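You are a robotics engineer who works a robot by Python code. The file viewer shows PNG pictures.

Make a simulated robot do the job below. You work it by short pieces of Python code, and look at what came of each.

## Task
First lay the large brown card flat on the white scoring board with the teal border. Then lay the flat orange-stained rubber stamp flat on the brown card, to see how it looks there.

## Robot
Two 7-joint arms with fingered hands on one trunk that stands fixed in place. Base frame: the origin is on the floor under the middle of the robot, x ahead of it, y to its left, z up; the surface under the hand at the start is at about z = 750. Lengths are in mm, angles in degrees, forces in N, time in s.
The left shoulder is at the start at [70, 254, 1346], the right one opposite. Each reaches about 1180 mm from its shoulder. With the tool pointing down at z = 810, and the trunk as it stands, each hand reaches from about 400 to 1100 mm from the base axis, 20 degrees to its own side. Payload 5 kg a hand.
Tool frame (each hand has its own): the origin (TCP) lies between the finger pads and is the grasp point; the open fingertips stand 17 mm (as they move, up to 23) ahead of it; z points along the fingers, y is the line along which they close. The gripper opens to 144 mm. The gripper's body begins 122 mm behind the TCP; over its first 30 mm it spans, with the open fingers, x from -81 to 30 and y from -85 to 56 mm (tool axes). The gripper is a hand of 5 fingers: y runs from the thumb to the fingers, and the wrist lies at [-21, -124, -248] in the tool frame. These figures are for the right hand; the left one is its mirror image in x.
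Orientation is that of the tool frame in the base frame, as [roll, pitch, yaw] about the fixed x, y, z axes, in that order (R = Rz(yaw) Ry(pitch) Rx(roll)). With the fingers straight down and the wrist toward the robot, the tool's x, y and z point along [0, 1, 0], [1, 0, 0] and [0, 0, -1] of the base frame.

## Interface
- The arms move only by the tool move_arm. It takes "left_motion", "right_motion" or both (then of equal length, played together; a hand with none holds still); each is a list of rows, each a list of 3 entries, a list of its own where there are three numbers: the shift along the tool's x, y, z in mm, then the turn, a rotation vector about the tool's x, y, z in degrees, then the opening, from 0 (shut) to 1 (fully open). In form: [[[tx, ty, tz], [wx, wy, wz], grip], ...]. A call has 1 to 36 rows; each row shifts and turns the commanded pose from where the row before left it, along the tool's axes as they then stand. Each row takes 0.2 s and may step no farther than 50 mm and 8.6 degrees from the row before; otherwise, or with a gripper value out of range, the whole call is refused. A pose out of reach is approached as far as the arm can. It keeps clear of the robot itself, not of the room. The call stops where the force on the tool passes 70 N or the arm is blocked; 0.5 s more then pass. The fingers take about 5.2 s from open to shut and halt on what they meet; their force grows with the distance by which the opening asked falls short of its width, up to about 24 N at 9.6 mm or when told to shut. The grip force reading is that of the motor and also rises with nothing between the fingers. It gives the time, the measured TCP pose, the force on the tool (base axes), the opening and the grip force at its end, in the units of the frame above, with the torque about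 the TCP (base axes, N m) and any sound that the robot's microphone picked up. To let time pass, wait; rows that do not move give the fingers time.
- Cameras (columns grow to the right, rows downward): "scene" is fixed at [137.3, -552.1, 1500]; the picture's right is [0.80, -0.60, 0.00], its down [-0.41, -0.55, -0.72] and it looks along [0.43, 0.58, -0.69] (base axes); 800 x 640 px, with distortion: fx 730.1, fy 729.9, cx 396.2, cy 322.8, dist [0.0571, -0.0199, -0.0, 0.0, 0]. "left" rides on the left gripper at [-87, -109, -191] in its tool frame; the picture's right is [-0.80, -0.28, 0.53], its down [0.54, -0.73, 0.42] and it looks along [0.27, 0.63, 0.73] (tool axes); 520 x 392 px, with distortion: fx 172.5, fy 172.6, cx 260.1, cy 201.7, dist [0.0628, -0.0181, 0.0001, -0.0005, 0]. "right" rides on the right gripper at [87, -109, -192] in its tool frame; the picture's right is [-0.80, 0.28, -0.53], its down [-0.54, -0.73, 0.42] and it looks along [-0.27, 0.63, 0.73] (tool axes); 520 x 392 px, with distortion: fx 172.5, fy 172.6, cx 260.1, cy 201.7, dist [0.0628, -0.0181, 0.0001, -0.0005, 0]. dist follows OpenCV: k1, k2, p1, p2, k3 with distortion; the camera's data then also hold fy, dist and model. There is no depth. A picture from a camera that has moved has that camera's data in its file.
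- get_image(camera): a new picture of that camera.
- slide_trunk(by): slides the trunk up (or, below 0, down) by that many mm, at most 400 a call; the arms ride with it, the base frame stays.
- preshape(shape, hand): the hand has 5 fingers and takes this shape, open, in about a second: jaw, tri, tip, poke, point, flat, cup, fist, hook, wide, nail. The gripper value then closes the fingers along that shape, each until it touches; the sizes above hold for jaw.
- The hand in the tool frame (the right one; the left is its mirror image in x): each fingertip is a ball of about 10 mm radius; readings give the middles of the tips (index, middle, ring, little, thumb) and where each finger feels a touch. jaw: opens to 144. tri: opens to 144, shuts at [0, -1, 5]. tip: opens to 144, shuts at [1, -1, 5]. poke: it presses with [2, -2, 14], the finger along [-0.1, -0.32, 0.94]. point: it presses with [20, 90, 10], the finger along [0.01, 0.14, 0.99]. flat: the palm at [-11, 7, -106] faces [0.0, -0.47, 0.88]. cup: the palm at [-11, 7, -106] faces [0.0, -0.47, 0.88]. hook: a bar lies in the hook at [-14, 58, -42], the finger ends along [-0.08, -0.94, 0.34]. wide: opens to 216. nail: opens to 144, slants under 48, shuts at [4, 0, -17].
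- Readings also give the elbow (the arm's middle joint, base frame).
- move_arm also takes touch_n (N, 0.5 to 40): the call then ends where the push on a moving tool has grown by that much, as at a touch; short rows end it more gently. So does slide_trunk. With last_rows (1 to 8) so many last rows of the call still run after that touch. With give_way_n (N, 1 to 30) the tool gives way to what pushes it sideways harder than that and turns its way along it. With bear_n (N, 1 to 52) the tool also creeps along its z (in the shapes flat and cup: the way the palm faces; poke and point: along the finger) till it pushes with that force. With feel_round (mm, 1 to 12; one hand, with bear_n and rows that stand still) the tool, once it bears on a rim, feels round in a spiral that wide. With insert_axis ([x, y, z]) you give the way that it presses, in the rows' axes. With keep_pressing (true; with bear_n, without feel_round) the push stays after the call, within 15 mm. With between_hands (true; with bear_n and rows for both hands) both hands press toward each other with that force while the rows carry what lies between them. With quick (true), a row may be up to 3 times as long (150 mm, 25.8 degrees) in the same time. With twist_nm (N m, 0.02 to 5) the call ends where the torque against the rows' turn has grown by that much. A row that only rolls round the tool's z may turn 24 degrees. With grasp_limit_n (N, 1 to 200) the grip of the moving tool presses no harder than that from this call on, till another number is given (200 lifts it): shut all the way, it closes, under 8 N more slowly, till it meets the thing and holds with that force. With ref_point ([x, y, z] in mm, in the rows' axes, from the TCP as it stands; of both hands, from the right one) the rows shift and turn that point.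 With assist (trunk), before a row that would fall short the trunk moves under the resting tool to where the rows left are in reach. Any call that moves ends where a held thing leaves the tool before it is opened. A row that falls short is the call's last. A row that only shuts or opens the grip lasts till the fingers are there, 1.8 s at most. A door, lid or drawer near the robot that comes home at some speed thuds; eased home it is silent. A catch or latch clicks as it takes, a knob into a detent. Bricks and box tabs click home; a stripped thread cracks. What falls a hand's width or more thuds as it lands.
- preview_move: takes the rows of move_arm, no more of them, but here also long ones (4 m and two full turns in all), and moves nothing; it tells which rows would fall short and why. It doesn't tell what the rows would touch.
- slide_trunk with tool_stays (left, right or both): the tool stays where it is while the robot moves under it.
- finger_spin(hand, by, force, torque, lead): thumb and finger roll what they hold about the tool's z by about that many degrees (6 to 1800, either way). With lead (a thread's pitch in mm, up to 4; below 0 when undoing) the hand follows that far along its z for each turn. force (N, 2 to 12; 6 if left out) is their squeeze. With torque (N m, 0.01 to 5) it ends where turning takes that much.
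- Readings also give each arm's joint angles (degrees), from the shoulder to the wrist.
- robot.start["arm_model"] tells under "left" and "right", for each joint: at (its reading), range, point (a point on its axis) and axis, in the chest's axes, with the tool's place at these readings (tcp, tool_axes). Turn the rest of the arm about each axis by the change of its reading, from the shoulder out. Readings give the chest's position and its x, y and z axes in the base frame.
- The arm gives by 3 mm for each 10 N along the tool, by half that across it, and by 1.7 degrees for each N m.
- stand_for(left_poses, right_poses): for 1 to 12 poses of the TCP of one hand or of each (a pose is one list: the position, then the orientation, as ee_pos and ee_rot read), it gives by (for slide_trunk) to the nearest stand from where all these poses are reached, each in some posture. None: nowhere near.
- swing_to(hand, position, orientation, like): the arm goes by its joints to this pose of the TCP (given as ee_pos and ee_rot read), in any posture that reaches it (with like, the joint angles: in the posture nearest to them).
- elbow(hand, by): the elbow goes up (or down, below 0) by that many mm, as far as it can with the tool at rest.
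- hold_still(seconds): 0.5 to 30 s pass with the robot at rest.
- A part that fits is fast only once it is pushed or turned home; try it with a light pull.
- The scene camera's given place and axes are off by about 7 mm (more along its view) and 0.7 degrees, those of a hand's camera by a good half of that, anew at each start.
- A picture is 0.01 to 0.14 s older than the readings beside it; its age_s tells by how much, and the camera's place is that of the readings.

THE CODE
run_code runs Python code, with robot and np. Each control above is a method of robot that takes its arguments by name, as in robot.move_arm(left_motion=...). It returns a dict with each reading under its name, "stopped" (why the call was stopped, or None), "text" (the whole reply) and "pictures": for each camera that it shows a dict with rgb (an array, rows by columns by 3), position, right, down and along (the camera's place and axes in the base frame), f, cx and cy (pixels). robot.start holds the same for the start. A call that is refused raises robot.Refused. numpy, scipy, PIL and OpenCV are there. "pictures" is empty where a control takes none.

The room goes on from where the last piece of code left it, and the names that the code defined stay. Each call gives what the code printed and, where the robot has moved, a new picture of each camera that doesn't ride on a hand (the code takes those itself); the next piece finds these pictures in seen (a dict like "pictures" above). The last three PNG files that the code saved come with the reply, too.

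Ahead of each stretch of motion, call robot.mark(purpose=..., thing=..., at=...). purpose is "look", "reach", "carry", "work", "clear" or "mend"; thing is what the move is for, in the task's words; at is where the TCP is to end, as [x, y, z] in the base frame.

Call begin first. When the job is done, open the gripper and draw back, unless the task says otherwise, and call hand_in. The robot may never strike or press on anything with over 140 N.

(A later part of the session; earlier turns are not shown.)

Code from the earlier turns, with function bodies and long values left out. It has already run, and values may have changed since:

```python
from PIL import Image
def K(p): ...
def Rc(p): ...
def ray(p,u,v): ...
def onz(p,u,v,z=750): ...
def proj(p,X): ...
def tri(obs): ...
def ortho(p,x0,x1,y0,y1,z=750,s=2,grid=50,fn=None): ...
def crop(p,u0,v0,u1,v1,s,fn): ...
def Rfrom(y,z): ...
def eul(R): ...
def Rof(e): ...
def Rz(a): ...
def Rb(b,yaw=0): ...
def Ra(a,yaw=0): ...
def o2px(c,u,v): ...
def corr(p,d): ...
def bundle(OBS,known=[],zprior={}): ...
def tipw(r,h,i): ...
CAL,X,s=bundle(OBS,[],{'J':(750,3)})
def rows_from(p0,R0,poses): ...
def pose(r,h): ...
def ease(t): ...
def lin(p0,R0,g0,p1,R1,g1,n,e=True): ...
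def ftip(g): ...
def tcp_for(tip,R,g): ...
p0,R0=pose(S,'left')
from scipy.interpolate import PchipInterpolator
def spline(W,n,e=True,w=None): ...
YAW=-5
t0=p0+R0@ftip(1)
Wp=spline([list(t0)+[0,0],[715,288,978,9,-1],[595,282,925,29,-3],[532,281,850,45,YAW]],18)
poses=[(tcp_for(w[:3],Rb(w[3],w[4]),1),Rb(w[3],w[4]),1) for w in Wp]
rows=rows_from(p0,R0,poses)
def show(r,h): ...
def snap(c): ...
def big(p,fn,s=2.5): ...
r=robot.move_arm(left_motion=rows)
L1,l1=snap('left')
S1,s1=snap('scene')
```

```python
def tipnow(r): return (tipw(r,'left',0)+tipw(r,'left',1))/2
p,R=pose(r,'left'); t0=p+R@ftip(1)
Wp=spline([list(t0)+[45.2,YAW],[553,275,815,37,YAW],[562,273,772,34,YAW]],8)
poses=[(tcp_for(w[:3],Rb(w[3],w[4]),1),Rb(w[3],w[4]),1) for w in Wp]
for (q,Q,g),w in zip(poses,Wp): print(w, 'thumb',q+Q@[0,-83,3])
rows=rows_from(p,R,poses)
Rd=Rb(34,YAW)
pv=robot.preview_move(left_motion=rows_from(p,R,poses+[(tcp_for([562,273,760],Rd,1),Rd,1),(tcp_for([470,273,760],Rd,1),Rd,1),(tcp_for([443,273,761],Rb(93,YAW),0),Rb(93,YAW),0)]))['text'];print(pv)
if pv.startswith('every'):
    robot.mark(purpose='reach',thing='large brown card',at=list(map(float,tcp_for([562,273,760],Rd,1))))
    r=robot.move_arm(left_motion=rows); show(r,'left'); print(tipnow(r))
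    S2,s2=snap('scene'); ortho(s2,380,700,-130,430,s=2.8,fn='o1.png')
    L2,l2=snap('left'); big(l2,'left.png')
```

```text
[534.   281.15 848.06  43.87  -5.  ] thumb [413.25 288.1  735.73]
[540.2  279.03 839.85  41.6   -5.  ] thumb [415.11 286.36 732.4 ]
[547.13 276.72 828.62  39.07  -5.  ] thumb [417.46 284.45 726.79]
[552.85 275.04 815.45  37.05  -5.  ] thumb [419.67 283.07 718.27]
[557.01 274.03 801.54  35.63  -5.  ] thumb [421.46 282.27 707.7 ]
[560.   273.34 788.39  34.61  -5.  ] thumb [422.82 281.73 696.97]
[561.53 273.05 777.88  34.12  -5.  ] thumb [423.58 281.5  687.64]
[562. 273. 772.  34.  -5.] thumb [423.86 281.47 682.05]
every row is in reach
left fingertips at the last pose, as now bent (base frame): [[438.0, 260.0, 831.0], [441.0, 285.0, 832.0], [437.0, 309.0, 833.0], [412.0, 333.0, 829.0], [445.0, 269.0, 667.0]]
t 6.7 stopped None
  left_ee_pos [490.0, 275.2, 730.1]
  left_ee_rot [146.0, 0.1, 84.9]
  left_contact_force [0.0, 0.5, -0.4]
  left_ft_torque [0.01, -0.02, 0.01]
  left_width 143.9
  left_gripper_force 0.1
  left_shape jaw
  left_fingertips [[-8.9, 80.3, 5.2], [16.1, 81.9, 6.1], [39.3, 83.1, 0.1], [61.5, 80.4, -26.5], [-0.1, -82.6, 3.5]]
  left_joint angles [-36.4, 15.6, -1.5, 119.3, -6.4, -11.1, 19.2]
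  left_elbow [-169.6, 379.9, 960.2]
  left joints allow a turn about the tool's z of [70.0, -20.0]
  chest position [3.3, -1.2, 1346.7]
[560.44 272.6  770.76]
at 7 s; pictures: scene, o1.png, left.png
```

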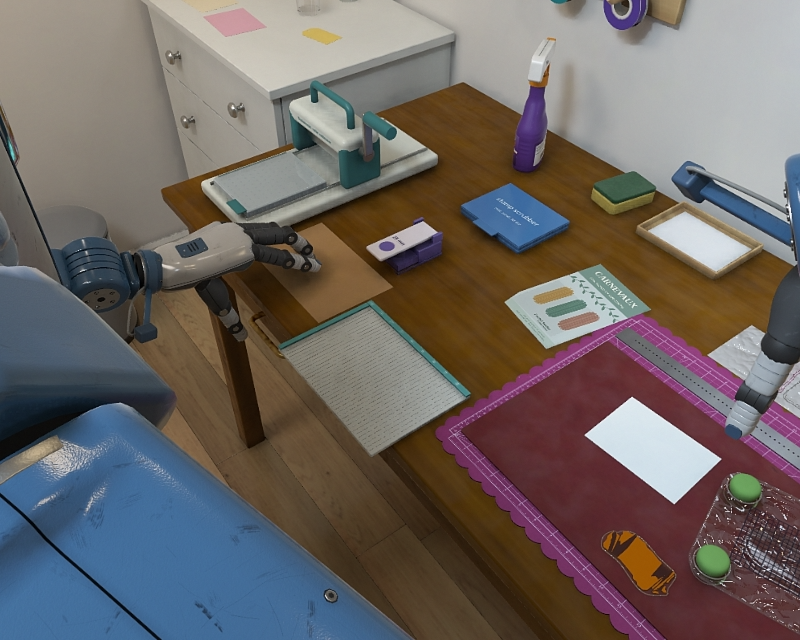

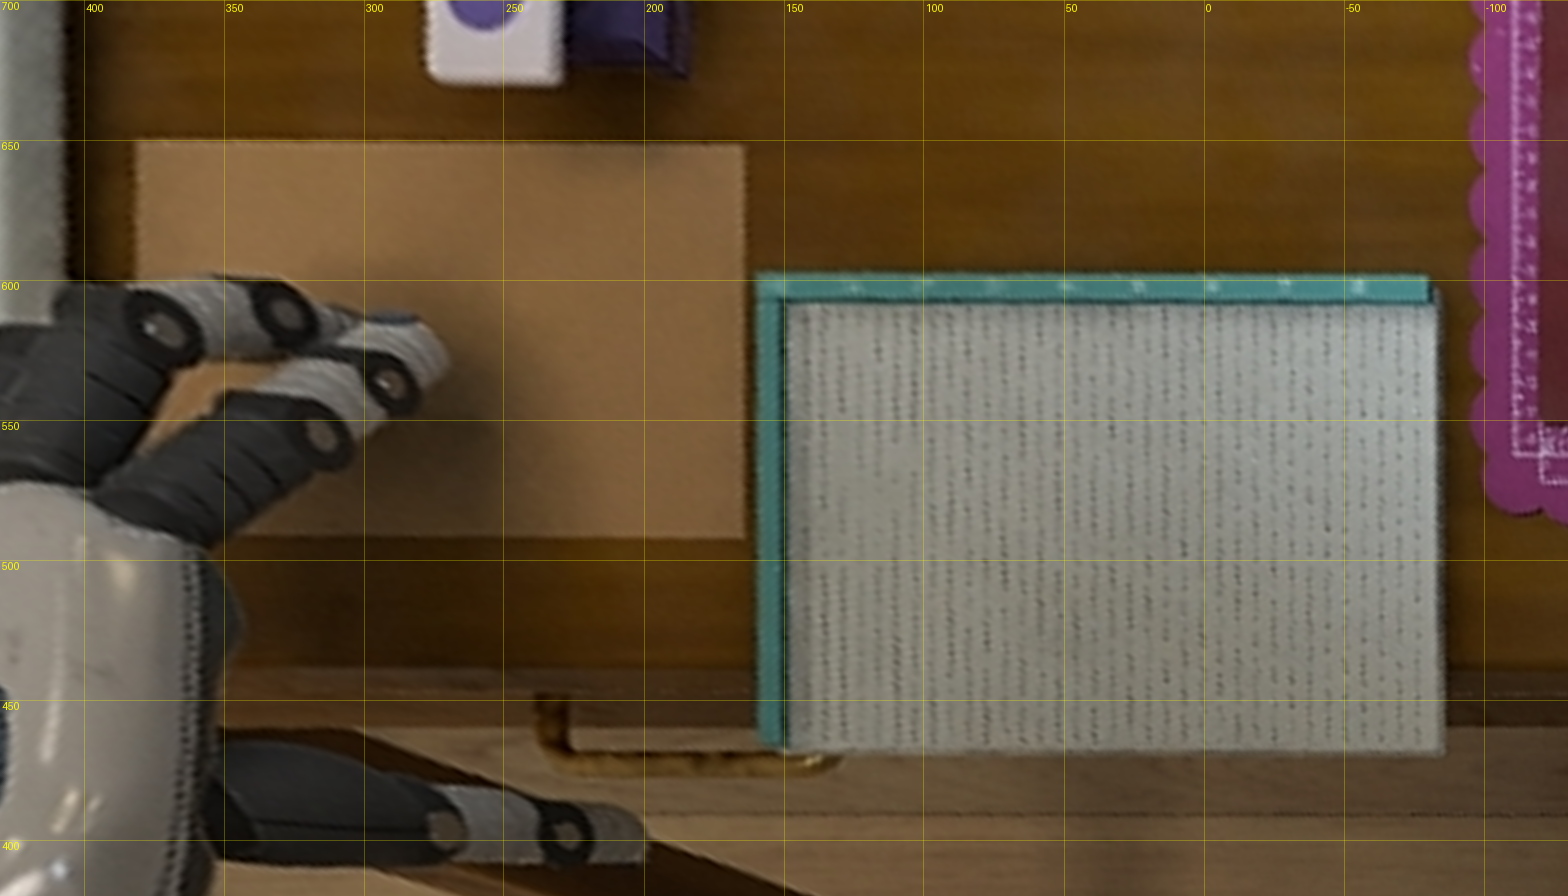

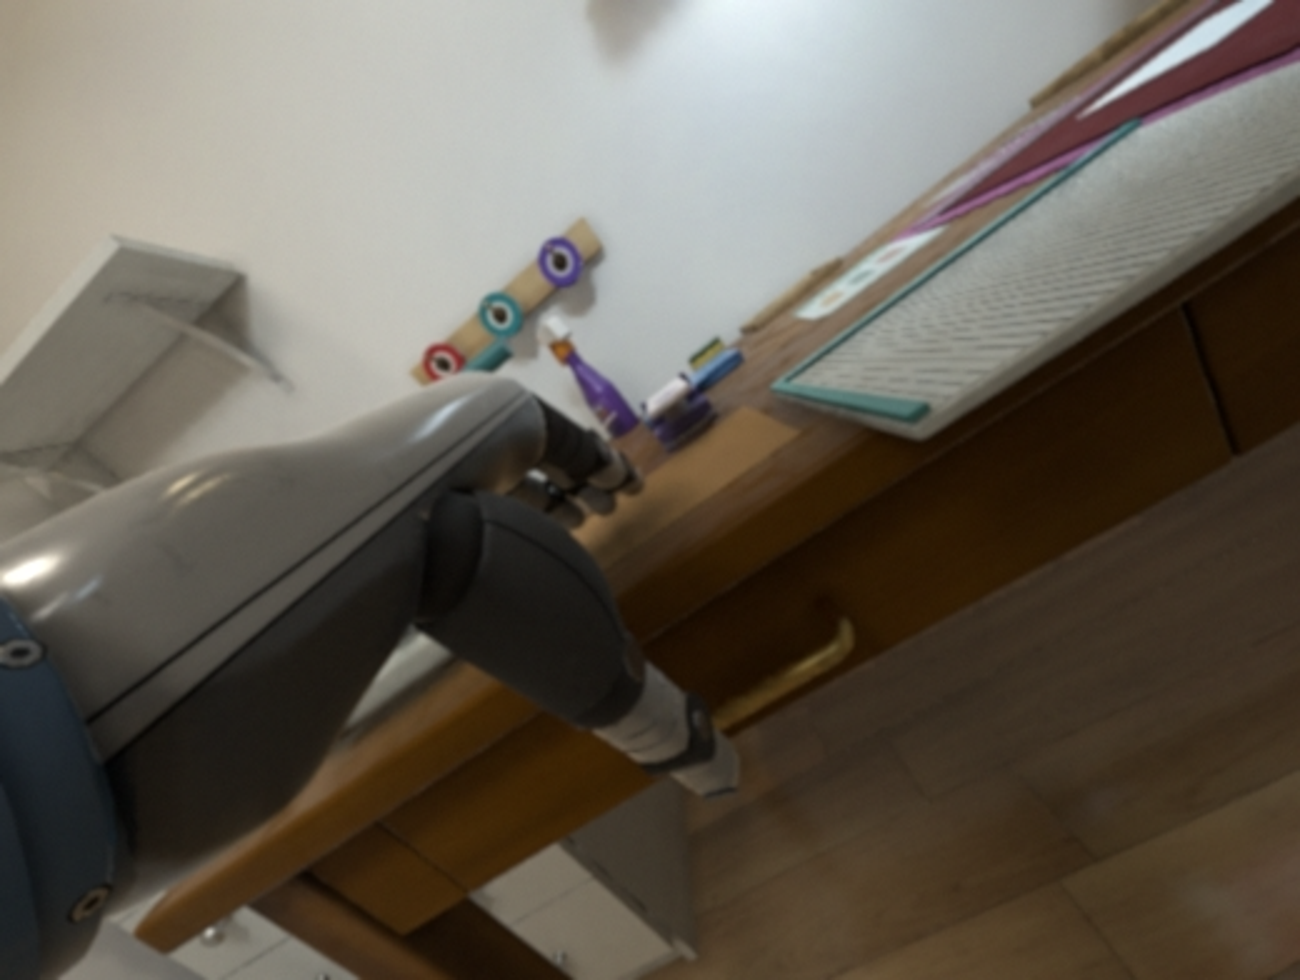

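```python
def shift_rows(r,h,d,n,g,e=False):
    p,R=pose(r,h); return rows_from(p,R,lin(p,R,g,p+np.array(d,float),R,g,n,e))
r=robot.move_arm(left_motion=shift_rows(r,'left',[1,0,-18],12,1),touch_n=2.5); show(r,'left'); print(tipnow(r)); print([tipw(r,'left',i) for i in range(5)])
```

```text
t 9.5 stopped stopped in row 11 (left hand): the force on the tool changed by as much as was asked; the commanded pose now lies on the row's line, as far along as the tool got
  left_ee_pos [492.0, 274.6, 716.9]
  left_ee_rot [145.8, 0.2, 84.8]
  left_contact_force [0.3, 0.0, 1.4]
  left_ft_torque [0.04, -0.05, 0.01]
  left_width 143.3
  left_gripper_force 0.1
  left_shape jaw
  left_fingertips [[-9.3, 82.4, 4.7], [15.9, 81.5, 4.6], [39.3, 83.1, 0.1], [61.5, 80.4, -26.5], [-0.1, -82.6, 3.5]]
  left_touch [None, [16.5, 76.8, 13.3], None, None, None]
  left_joint angles [-35.9, 15.0, -1.7, 117.4, -6.7, -9.5, 18.9]
  left_elbow [-169.8, 371.6, 958.9]
  left joints allow a turn about the tool's z of [70.0, -20.0]
  chest position [3.1, -1.2, 1346.7]
[562.42 271.65 759.11]
[array([561.67, 259.07, 759.36]), array([563.16, 284.24, 758.85]), array([564.08, 307.67, 763.39]), array([548.98, 331.4 , 783.79]), array([425.9 , 280.34, 667.58])]
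at 9 s; pictures: scene
```

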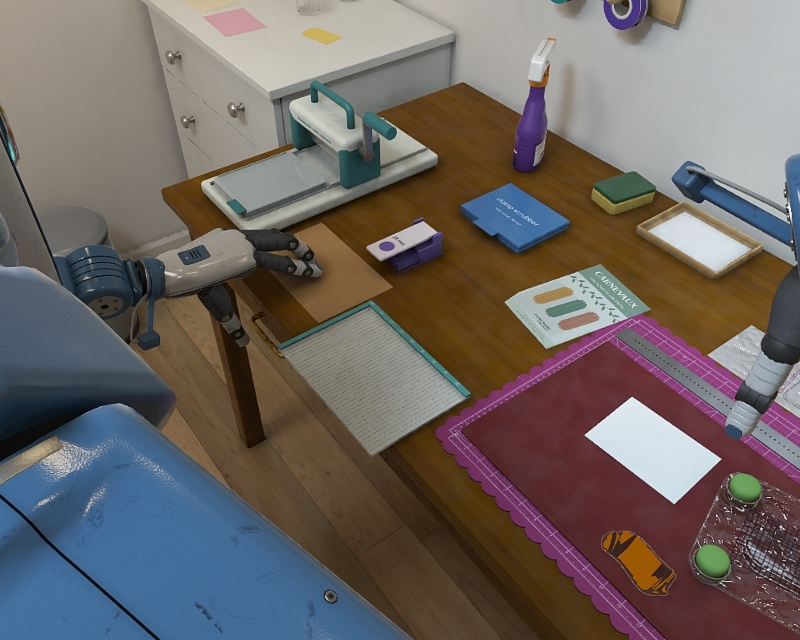

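```python
p,R=pose(r,'left')
robot.mark(purpose='work',thing='large brown card',at=list(map(float,p+[-91,0,-1.5])))
poses=[(p+[-1,0,-1.5],R,1)]+[(p+[-d,0,-1.5],R,1) for d in [5,12,21,31,40]]
r=robot.move_arm(left_motion=rows_from(p,R,poses)); show(r,'left'); print(tipnow(r))
S2,s2=snap('scene'); ortho(s2,380,700,-130,430,s=2.8,fn='o1.png')
```

```text
t 11.2 stopped None
  left_ee_pos [452.7, 275.0, 717.4]
  left_ee_rot [145.5, 0.2, 84.8]
  left_contact_force [0.3, -0.3, 2.8]
  left_ft_torque [0.01, -0.21, 0.04]
  left_width 141.0
  left_gripper_force 0.1
  left_shape jaw
  left_fingertips [[-9.3, 82.4, 4.7], [15.9, 81.5, 4.6], [39.3, 83.1, 0.1], [61.5, 80.4, -26.5], [-0.1, -82.6, 3.5]]
  left_touch [[-8.7, 76.8, 12.1], [15.6, 77.4, 12.2], None, None, None]
  left_joint angles [-41.0, 13.8, -0.5, 119.0, -7.4, -6.0, 18.4]
  left_elbow [-201.1, 366.7, 978.5]
  left joints allow a turn about the tool's z of [70.0, -20.0]
  chest position [2.6, -1.4, 1346.7]
[522.89 272.07 759.97]
at 11 s; pictures: scene, o1.png
```

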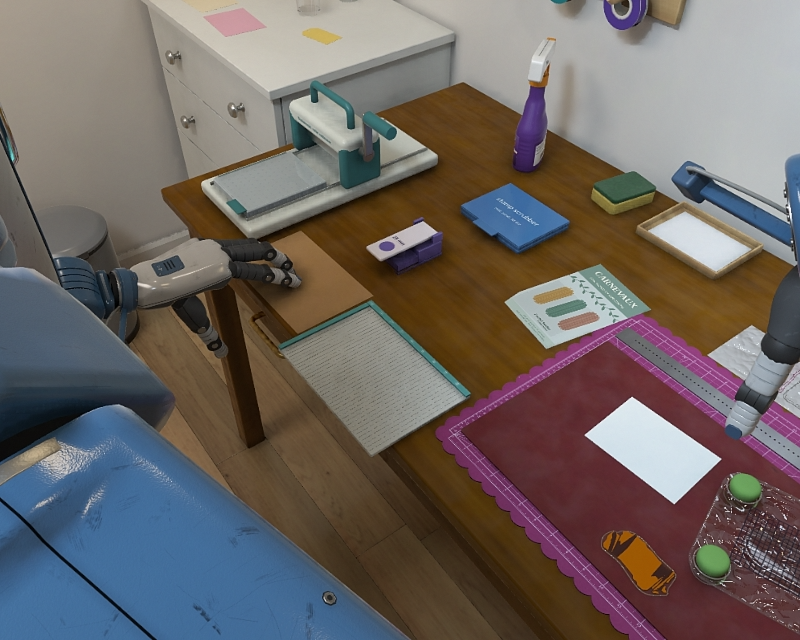

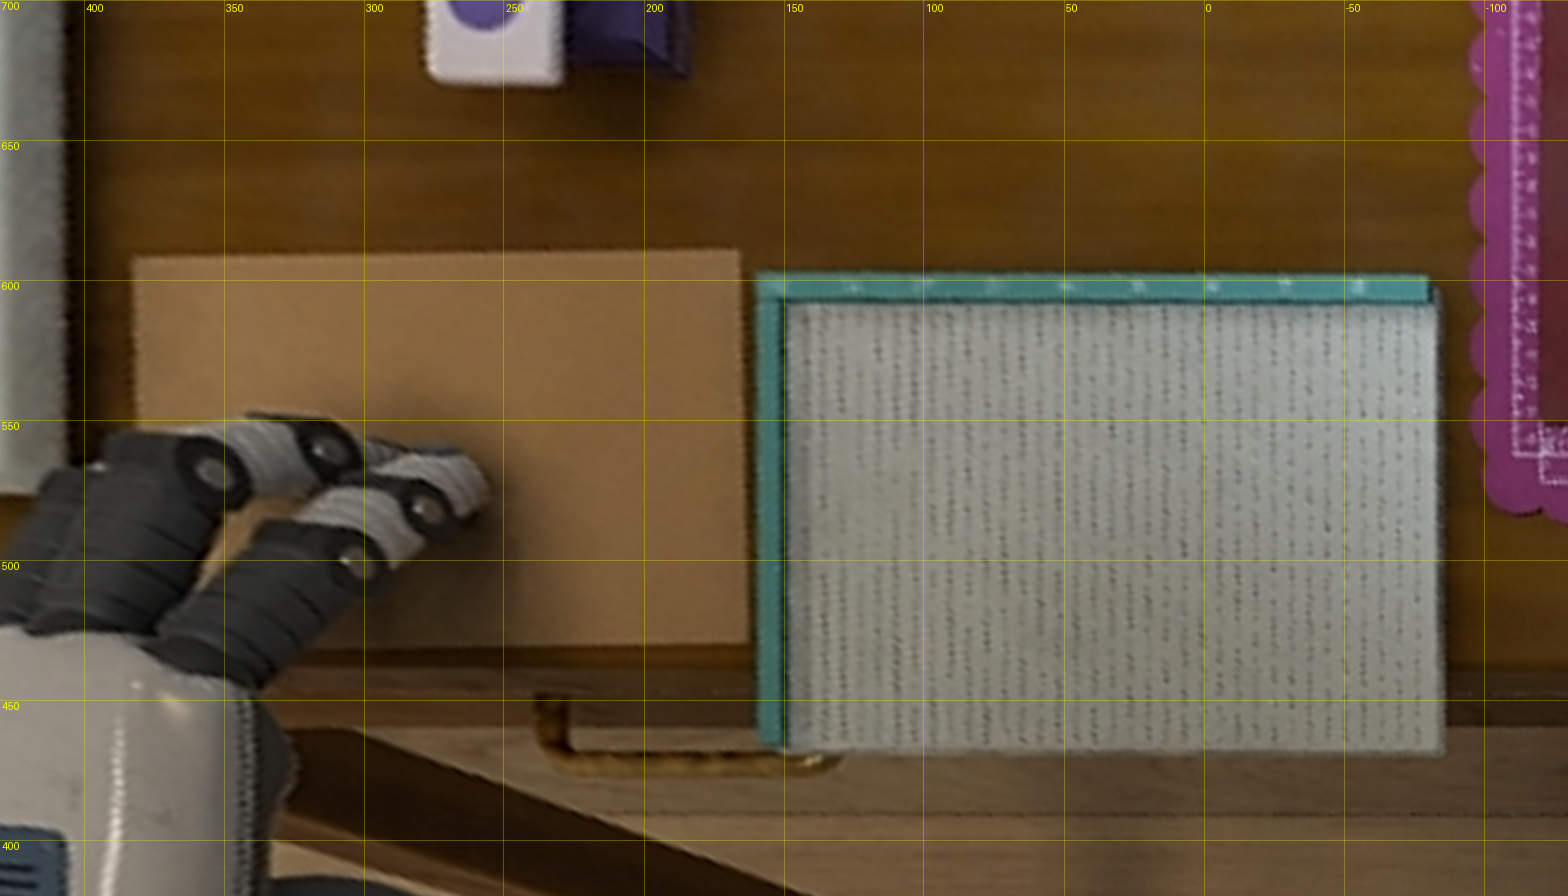

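```python
r=robot.move_arm(left_motion=shift_rows(r,'left',[-50,1,0],7,1,True)); show(r,'left'); print(tipnow(r))
S2,s2=snap('scene'); ortho(s2,380,700,-130,430,s=2.8,fn='o1.png')
L3,l3=snap('left'); big(l3,'left.png')
```

```text
t 13.0 stopped None
  left_ee_pos [402.4, 274.5, 717.2]
  left_ee_rot [145.6, 0.0, 84.8]
  left_contact_force [0.9, -0.2, 3.1]
  left_ft_torque [-0.02, -0.15, -0.03]
  left_width 143.6
  left_gripper_force 0.0
  left_shape jaw
  left_fingertips [[-8.1, 80.5, 5.0], [16.0, 82.5, 5.6], [39.3, 83.1, 0.1], [61.5, 80.4, -26.5], [-0.1, -82.6, 3.5]]
  left_touch [[-8.8, 75.9, 12.2], [15.9, 77.5, 13.8], None, None, None]
  left_joint angles [-47.3, 12.5, 0.9, 120.8, -7.8, -1.6, 17.7]
  left_elbow [-242.5, 356.7, 1011.3]
  left joints allow a turn about the tool's z of [80.0, -20.0]
  chest position [2.5, -1.5, 1346.7]
[472.71 272.07 758.87]
at 13 s; pictures: scene, o1.png, left.png
```

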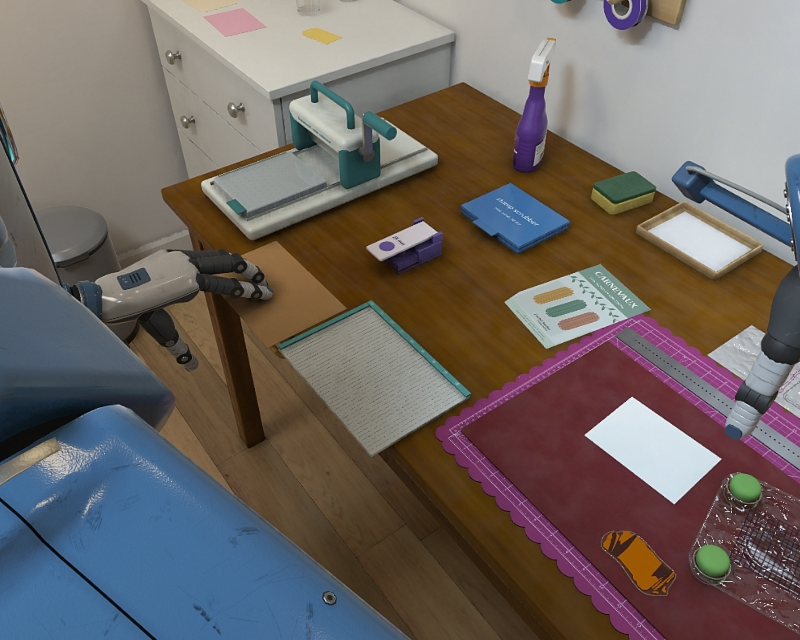

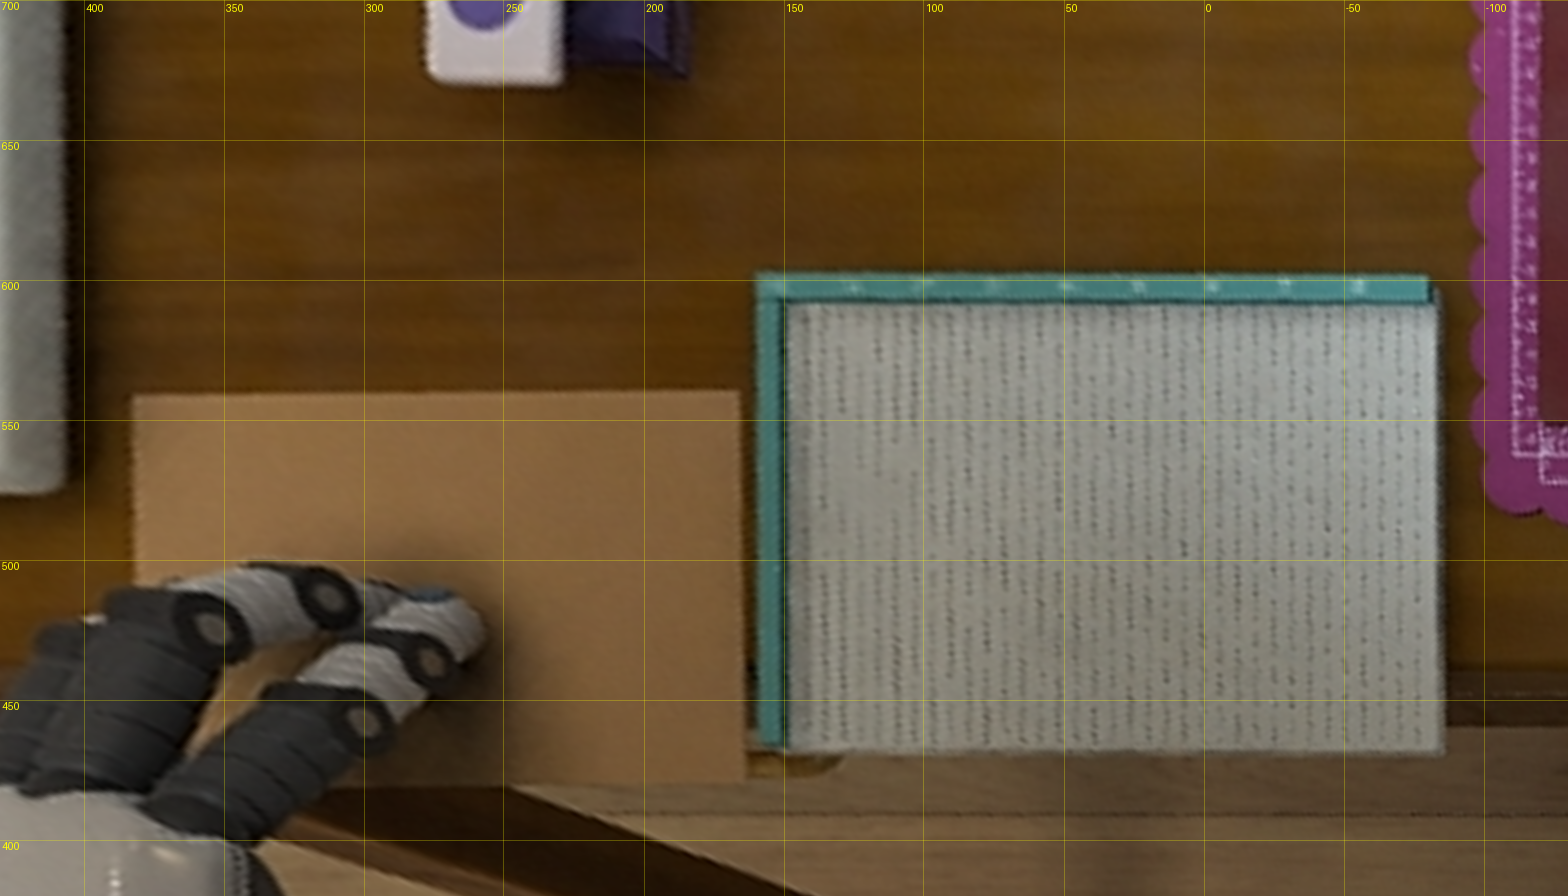

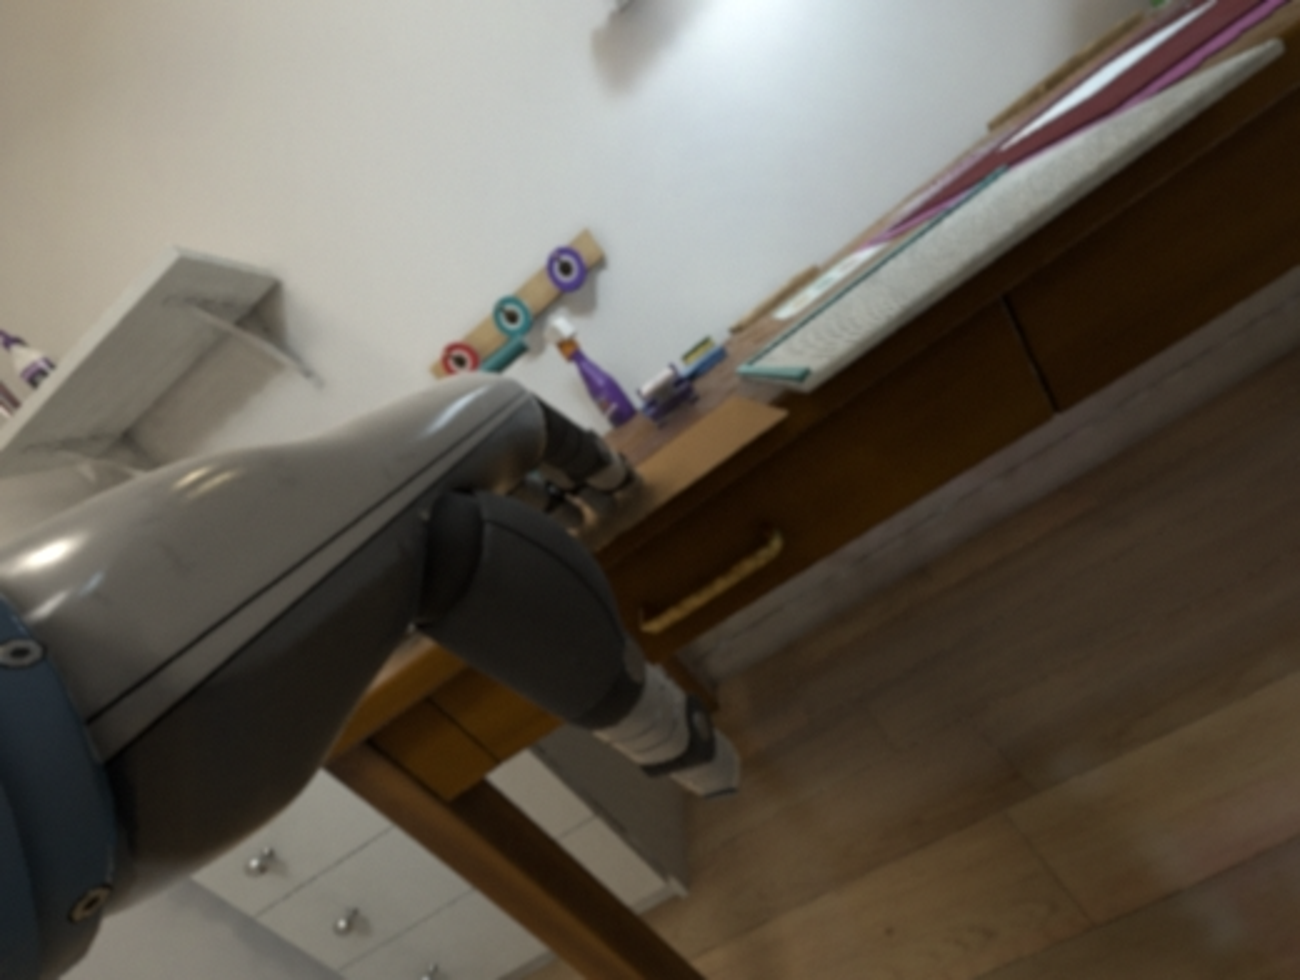

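```python
def ftip(g): return np.array([3.6,10+71.5*g,5.6+28*g*(1-g)])
def thumb(g): return np.array([0,-11-71.6*g,3.7+28*g*(1-g)])
p,R=pose(r,'left'); t0=p+R@ftip(1)
BP=92; g1=0.16
Rp=Rb(BP,YAW); T1=np.array([435.5,273,749]); t1=T1+Rp@ftip(g1)
poses=[(p+[0,0,4],R,1),(p+[-1,0,10],R,1)]
ta=t0+[-1,0,10]; n=25
for i in range(1,n+1):
    t=i/n; s=0.6*ease(t)+0.4*t; g=1+(g1-1)*min(1,i/23)
    tp=ta*(1-s)+t1*s+np.array([0,0,4*np.sin(np.pi*t)]); Q=Rb(34.4+(BP-34.4)*s,YAW)
    poses.append((tcp_for(tp,Q,g),Q,g))
for q,Q,g in poses[::2]: print(q+Q@ftip(g),q+Q@thumb(g),round(g,2))
rows=rows_from(p,R,poses)
pv=robot.preview_move(left_motion=rows)['text'];print(pv)
if pv.startswith('every'):
    robot.mark(purpose='reach',thing='large brown card',at=list(map(float,T1)))
    r=robot.move_arm(left_motion=rows); show(r,'left'); print([tipw(r,'left',i) for i in range(5)])
    S2,s2=snap('scene'); crop(S2,120,200,400,420,5,'c1.png')
    L4,l4=snap('left'); big(l4,'left.png'); crop(L4,200,160,360,300,8,'c2.png')
```

```text
[472.85 271.7  762.62] [336.61 280.49 671.48] 1
[471.33 271.78 769.17] [341.04 279.57 678.49] 0.96
[469.87 272.   770.25] [352.73 278.64 679.26] 0.89
[467.94 272.29 771.28] [365.17 277.67 679.29] 0.82
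[465.62 272.64 772.19] [378.03 276.69 679.52] 0.74
[463.03 273.03 772.93] [390.87 275.73 680.7 ] 0.67
[460.25 273.45 773.45] [403.18 274.83 683.32] 0.6
[457.41 273.88 773.74] [414.44 274.02 687.62] 0.53
[454.58 274.3  773.77] [424.15 273.35 693.55] 0.45
[451.89 274.71 773.55] [431.95 272.84 700.9 ] 0.38
[449.42 275.08 773.1 ] [437.64 272.5  709.3 ] 0.31
[447.28 275.4  772.46] [441.25 272.32 718.38] 0.23
[445.57 275.66 771.66] [443.   272.27 727.78] 0.16
[444.39 275.84 770.75] [443.71 272.28 726.82] 0.16
every row is in reach
left fingertips at the last pose, as now bent (base frame): [[437.0, 266.0, 828.0], [440.0, 290.0, 829.0], [436.0, 314.0, 830.0], [411.0, 338.0, 826.0], [440.0, 274.0, 664.0]]
t 18.9 stopped None
  left_ee_pos [436.0, 274.4, 748.1]
  left_ee_rot [88.7, 0.1, 85.2]
  left_contact_force [0.1, -0.4, 0.3]
  left_ft_torque [0.0, 0.01, 0.01]
  left_width 23.3
  left_gripper_force 0.1
  left_shape jaw
  left_fingertips [[-7.5, 19.7, 5.5], [16.0, 21.3, 5.4], [39.3, 21.7, -0.3], [61.1, 26.4, -16.6], [0.2, -20.9, 2.9]]
  left_joint angles [-27.8, 12.6, -8.5, 78.8, 11.6, 79.0, -2.1]
  left_elbow [-114.1, 351.3, 926.3]
  left joints allow a turn about the tool's z of [300.0, -330.0]
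  chest position [3.1, -1.4, 1346.7]
[array([440.41, 266.54, 767.93]), array([442.24, 289.97, 769.49]), array([438.5 , 313.67, 769.72]), array([423.98, 336.77, 774.01]), array([439.38, 274.28, 727.27])]
at 19 s; pictures: scene, c1.png, left.png, c2.png
```

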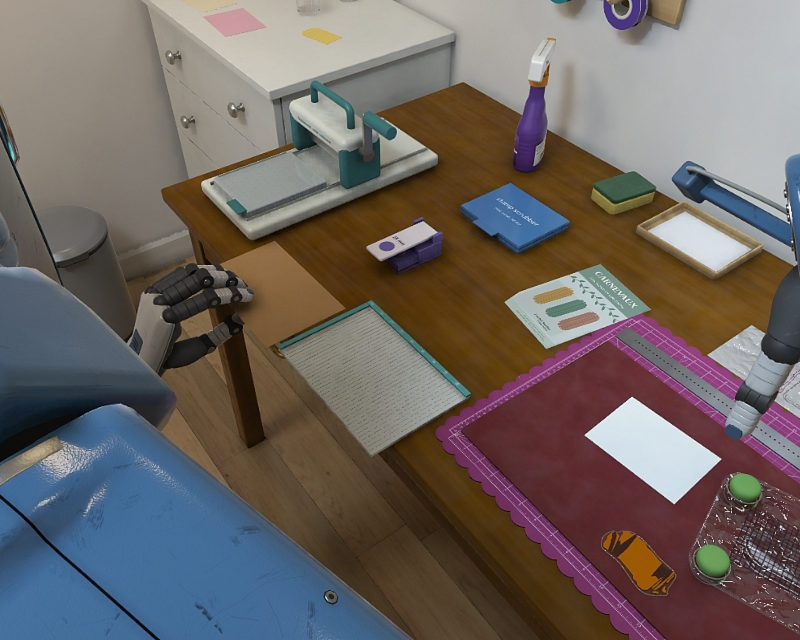

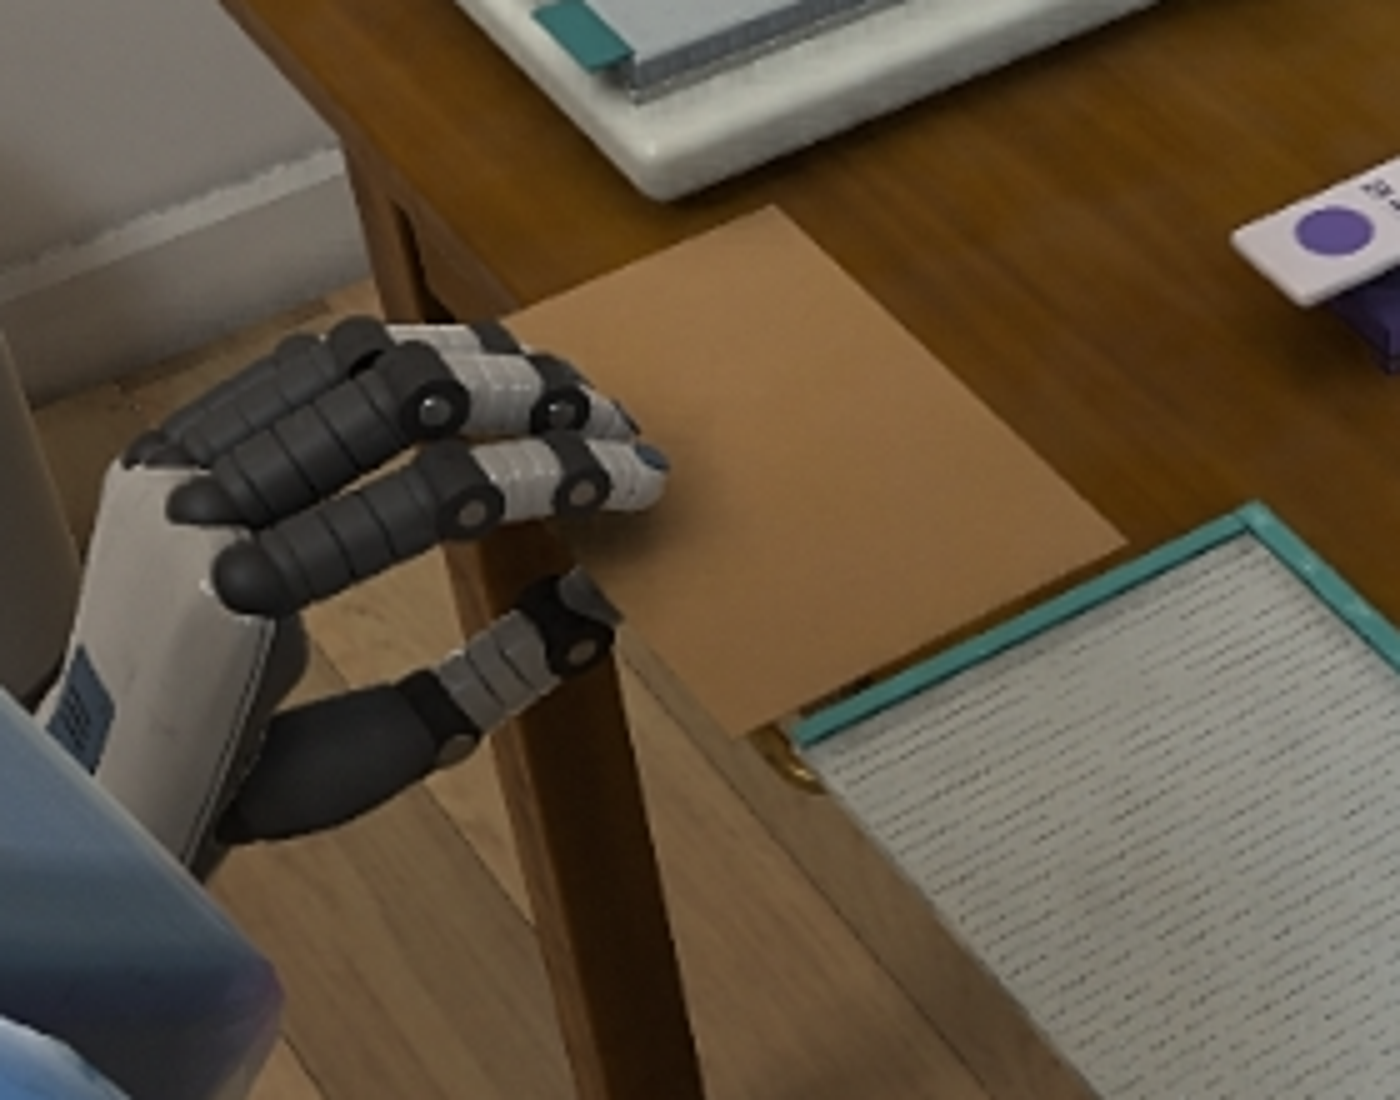

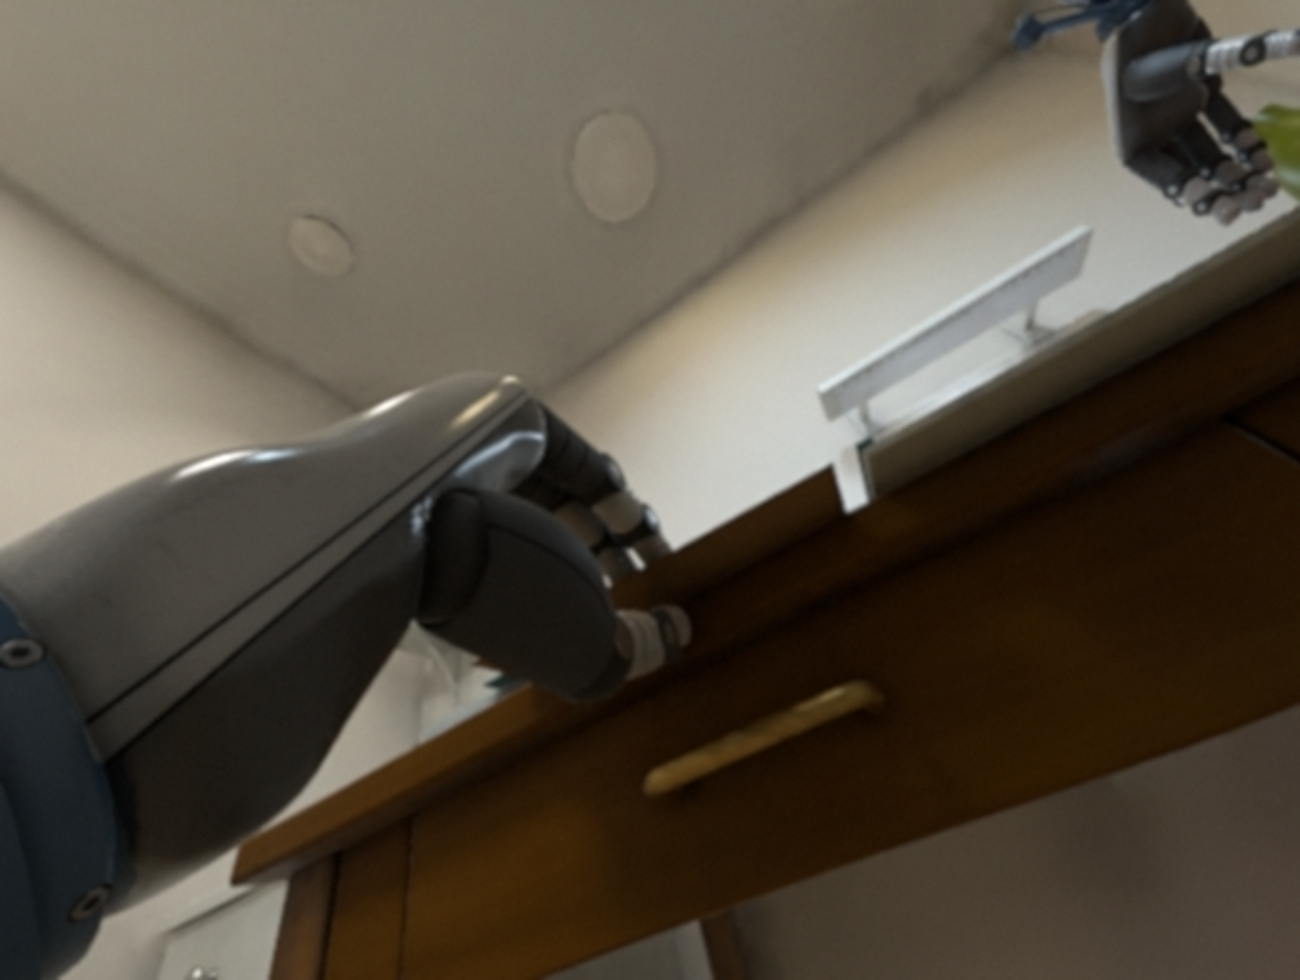

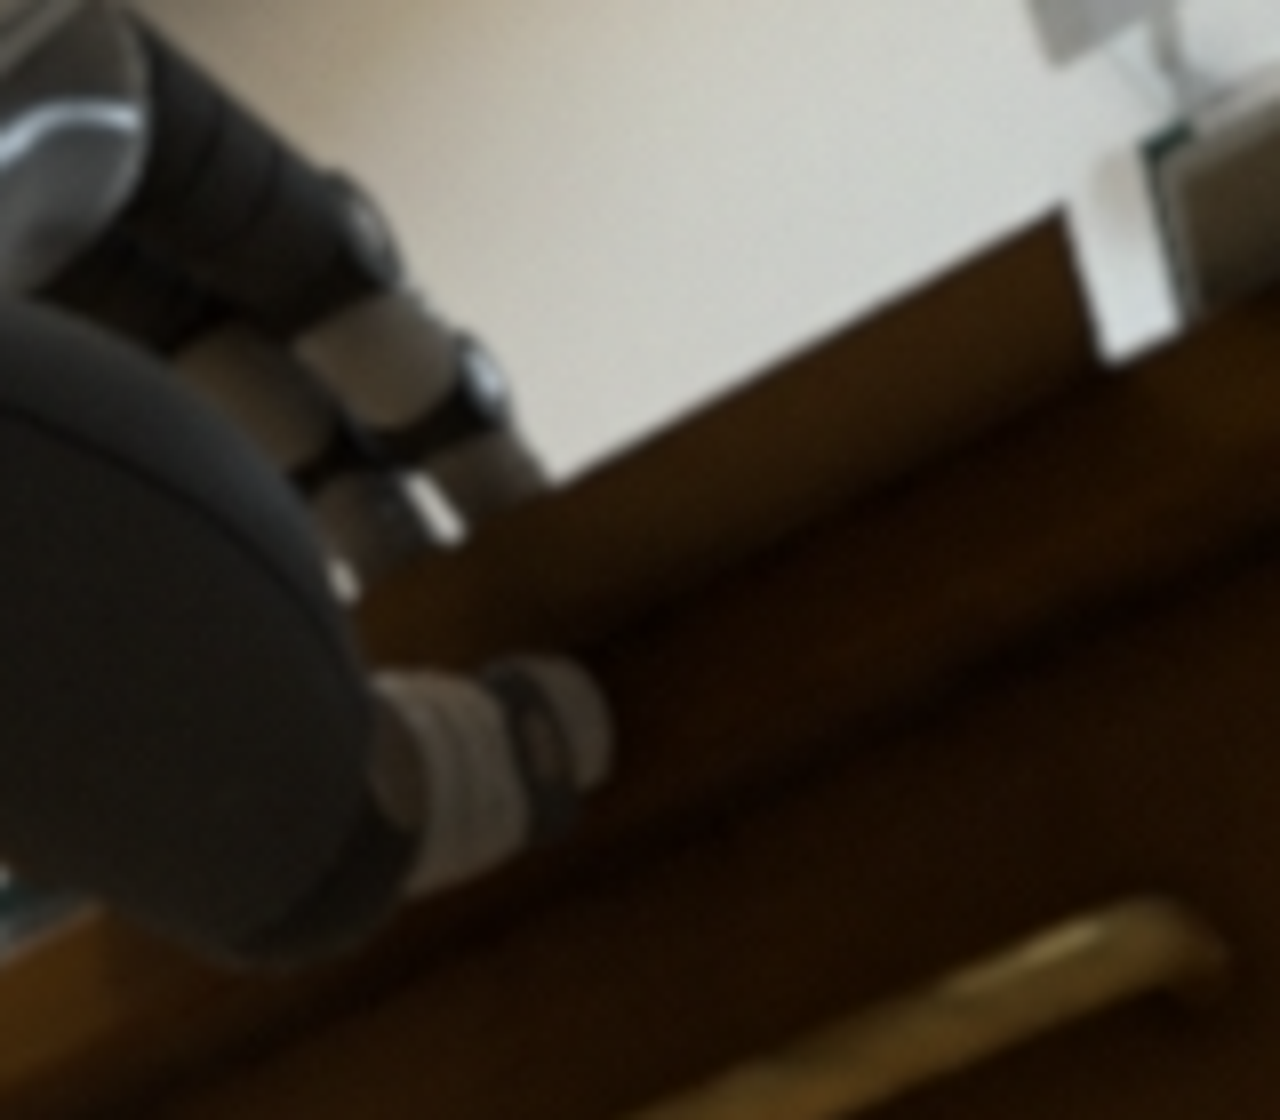

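```python
print('card corner',tri([(s2,120+737/5-.5,200+737/5-.5),(l4,200+1064/8-.5,160+203/8-.5)]))
print('edge', onz(l4,200+1110/8-.5,160+367/8-.5,749.5))
p,R=pose(r,'left')
poses=lin(p,R,g1,p+[3.5,0,3],Rb(92.5,YAW),g1,2,False); q,Q,_=poses[-1]
poses+=[(q,Q,0),(q,Q,0),(q,Q,0)]
r=robot.move_arm(left_motion=rows_from(p,R,poses),grasp_limit_n=14); show(r,'left'); print([tipw(r,'left',i) for i in range(5)])
S2,s2=snap('scene'); crop(S2,120,200,400,420,5,'c1.png'); ortho(s2,380,700,-130,430,s=2.8,fn='o1.png')
L4,l4=snap('left'); crop(L4,180,160,360,300,8,'c2.png')
```

```text
card corner (array([418.99, 163.41, 753.5 ]), [1.4, 1.4])
edge [459.49 166.66 749.5 ]
t 21.3 stopped None
  left_ee_pos [440.1, 275.8, 751.5]
  left_ee_rot [87.4, -0.1, 85.1]
  left_contact_force [-0.2, 0.1, 1.2]
  left_mean force [-0.27, 0.12, 0.7]
  left_ft_torque [0.11, 0.0, 0.01]
  left_width 0.0
  left_gripper_force 13.7
  left_shape jaw
  left_fingertips [[-8.9, 5.6, 6.1], [16.5, 5.6, 4.5], [39.0, 5.8, 1.4], [59.7, 5.7, -17.2], [0.0, -11.2, 4.0]]
  left_touch [[-8.7, -1.1, 6.3], [15.7, -1.8, 4.7], [39.1, -2.0, 1.2], None, [0.2, -3.3, 2.5]]
  left_joint angles [-27.0, 12.6, -8.6, 78.0, 11.3, 80.2, -1.9]
  left_elbow [-104.5, 351.1, 924.7]
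  left joints allow a turn about the tool's z of [340.0, -330.0]
  chest position [3.0, -1.4, 1346.7]
[array([445.16, 266.42, 757.36]), array([445.73, 291.87, 757.33]), array([444.56, 314.55, 757.43]), array([427.82, 336.76, 756.52]), array([444.59, 275.43, 740.49])]
at 21 s; pictures: scene, c1.png, o1.png, c2.png
```

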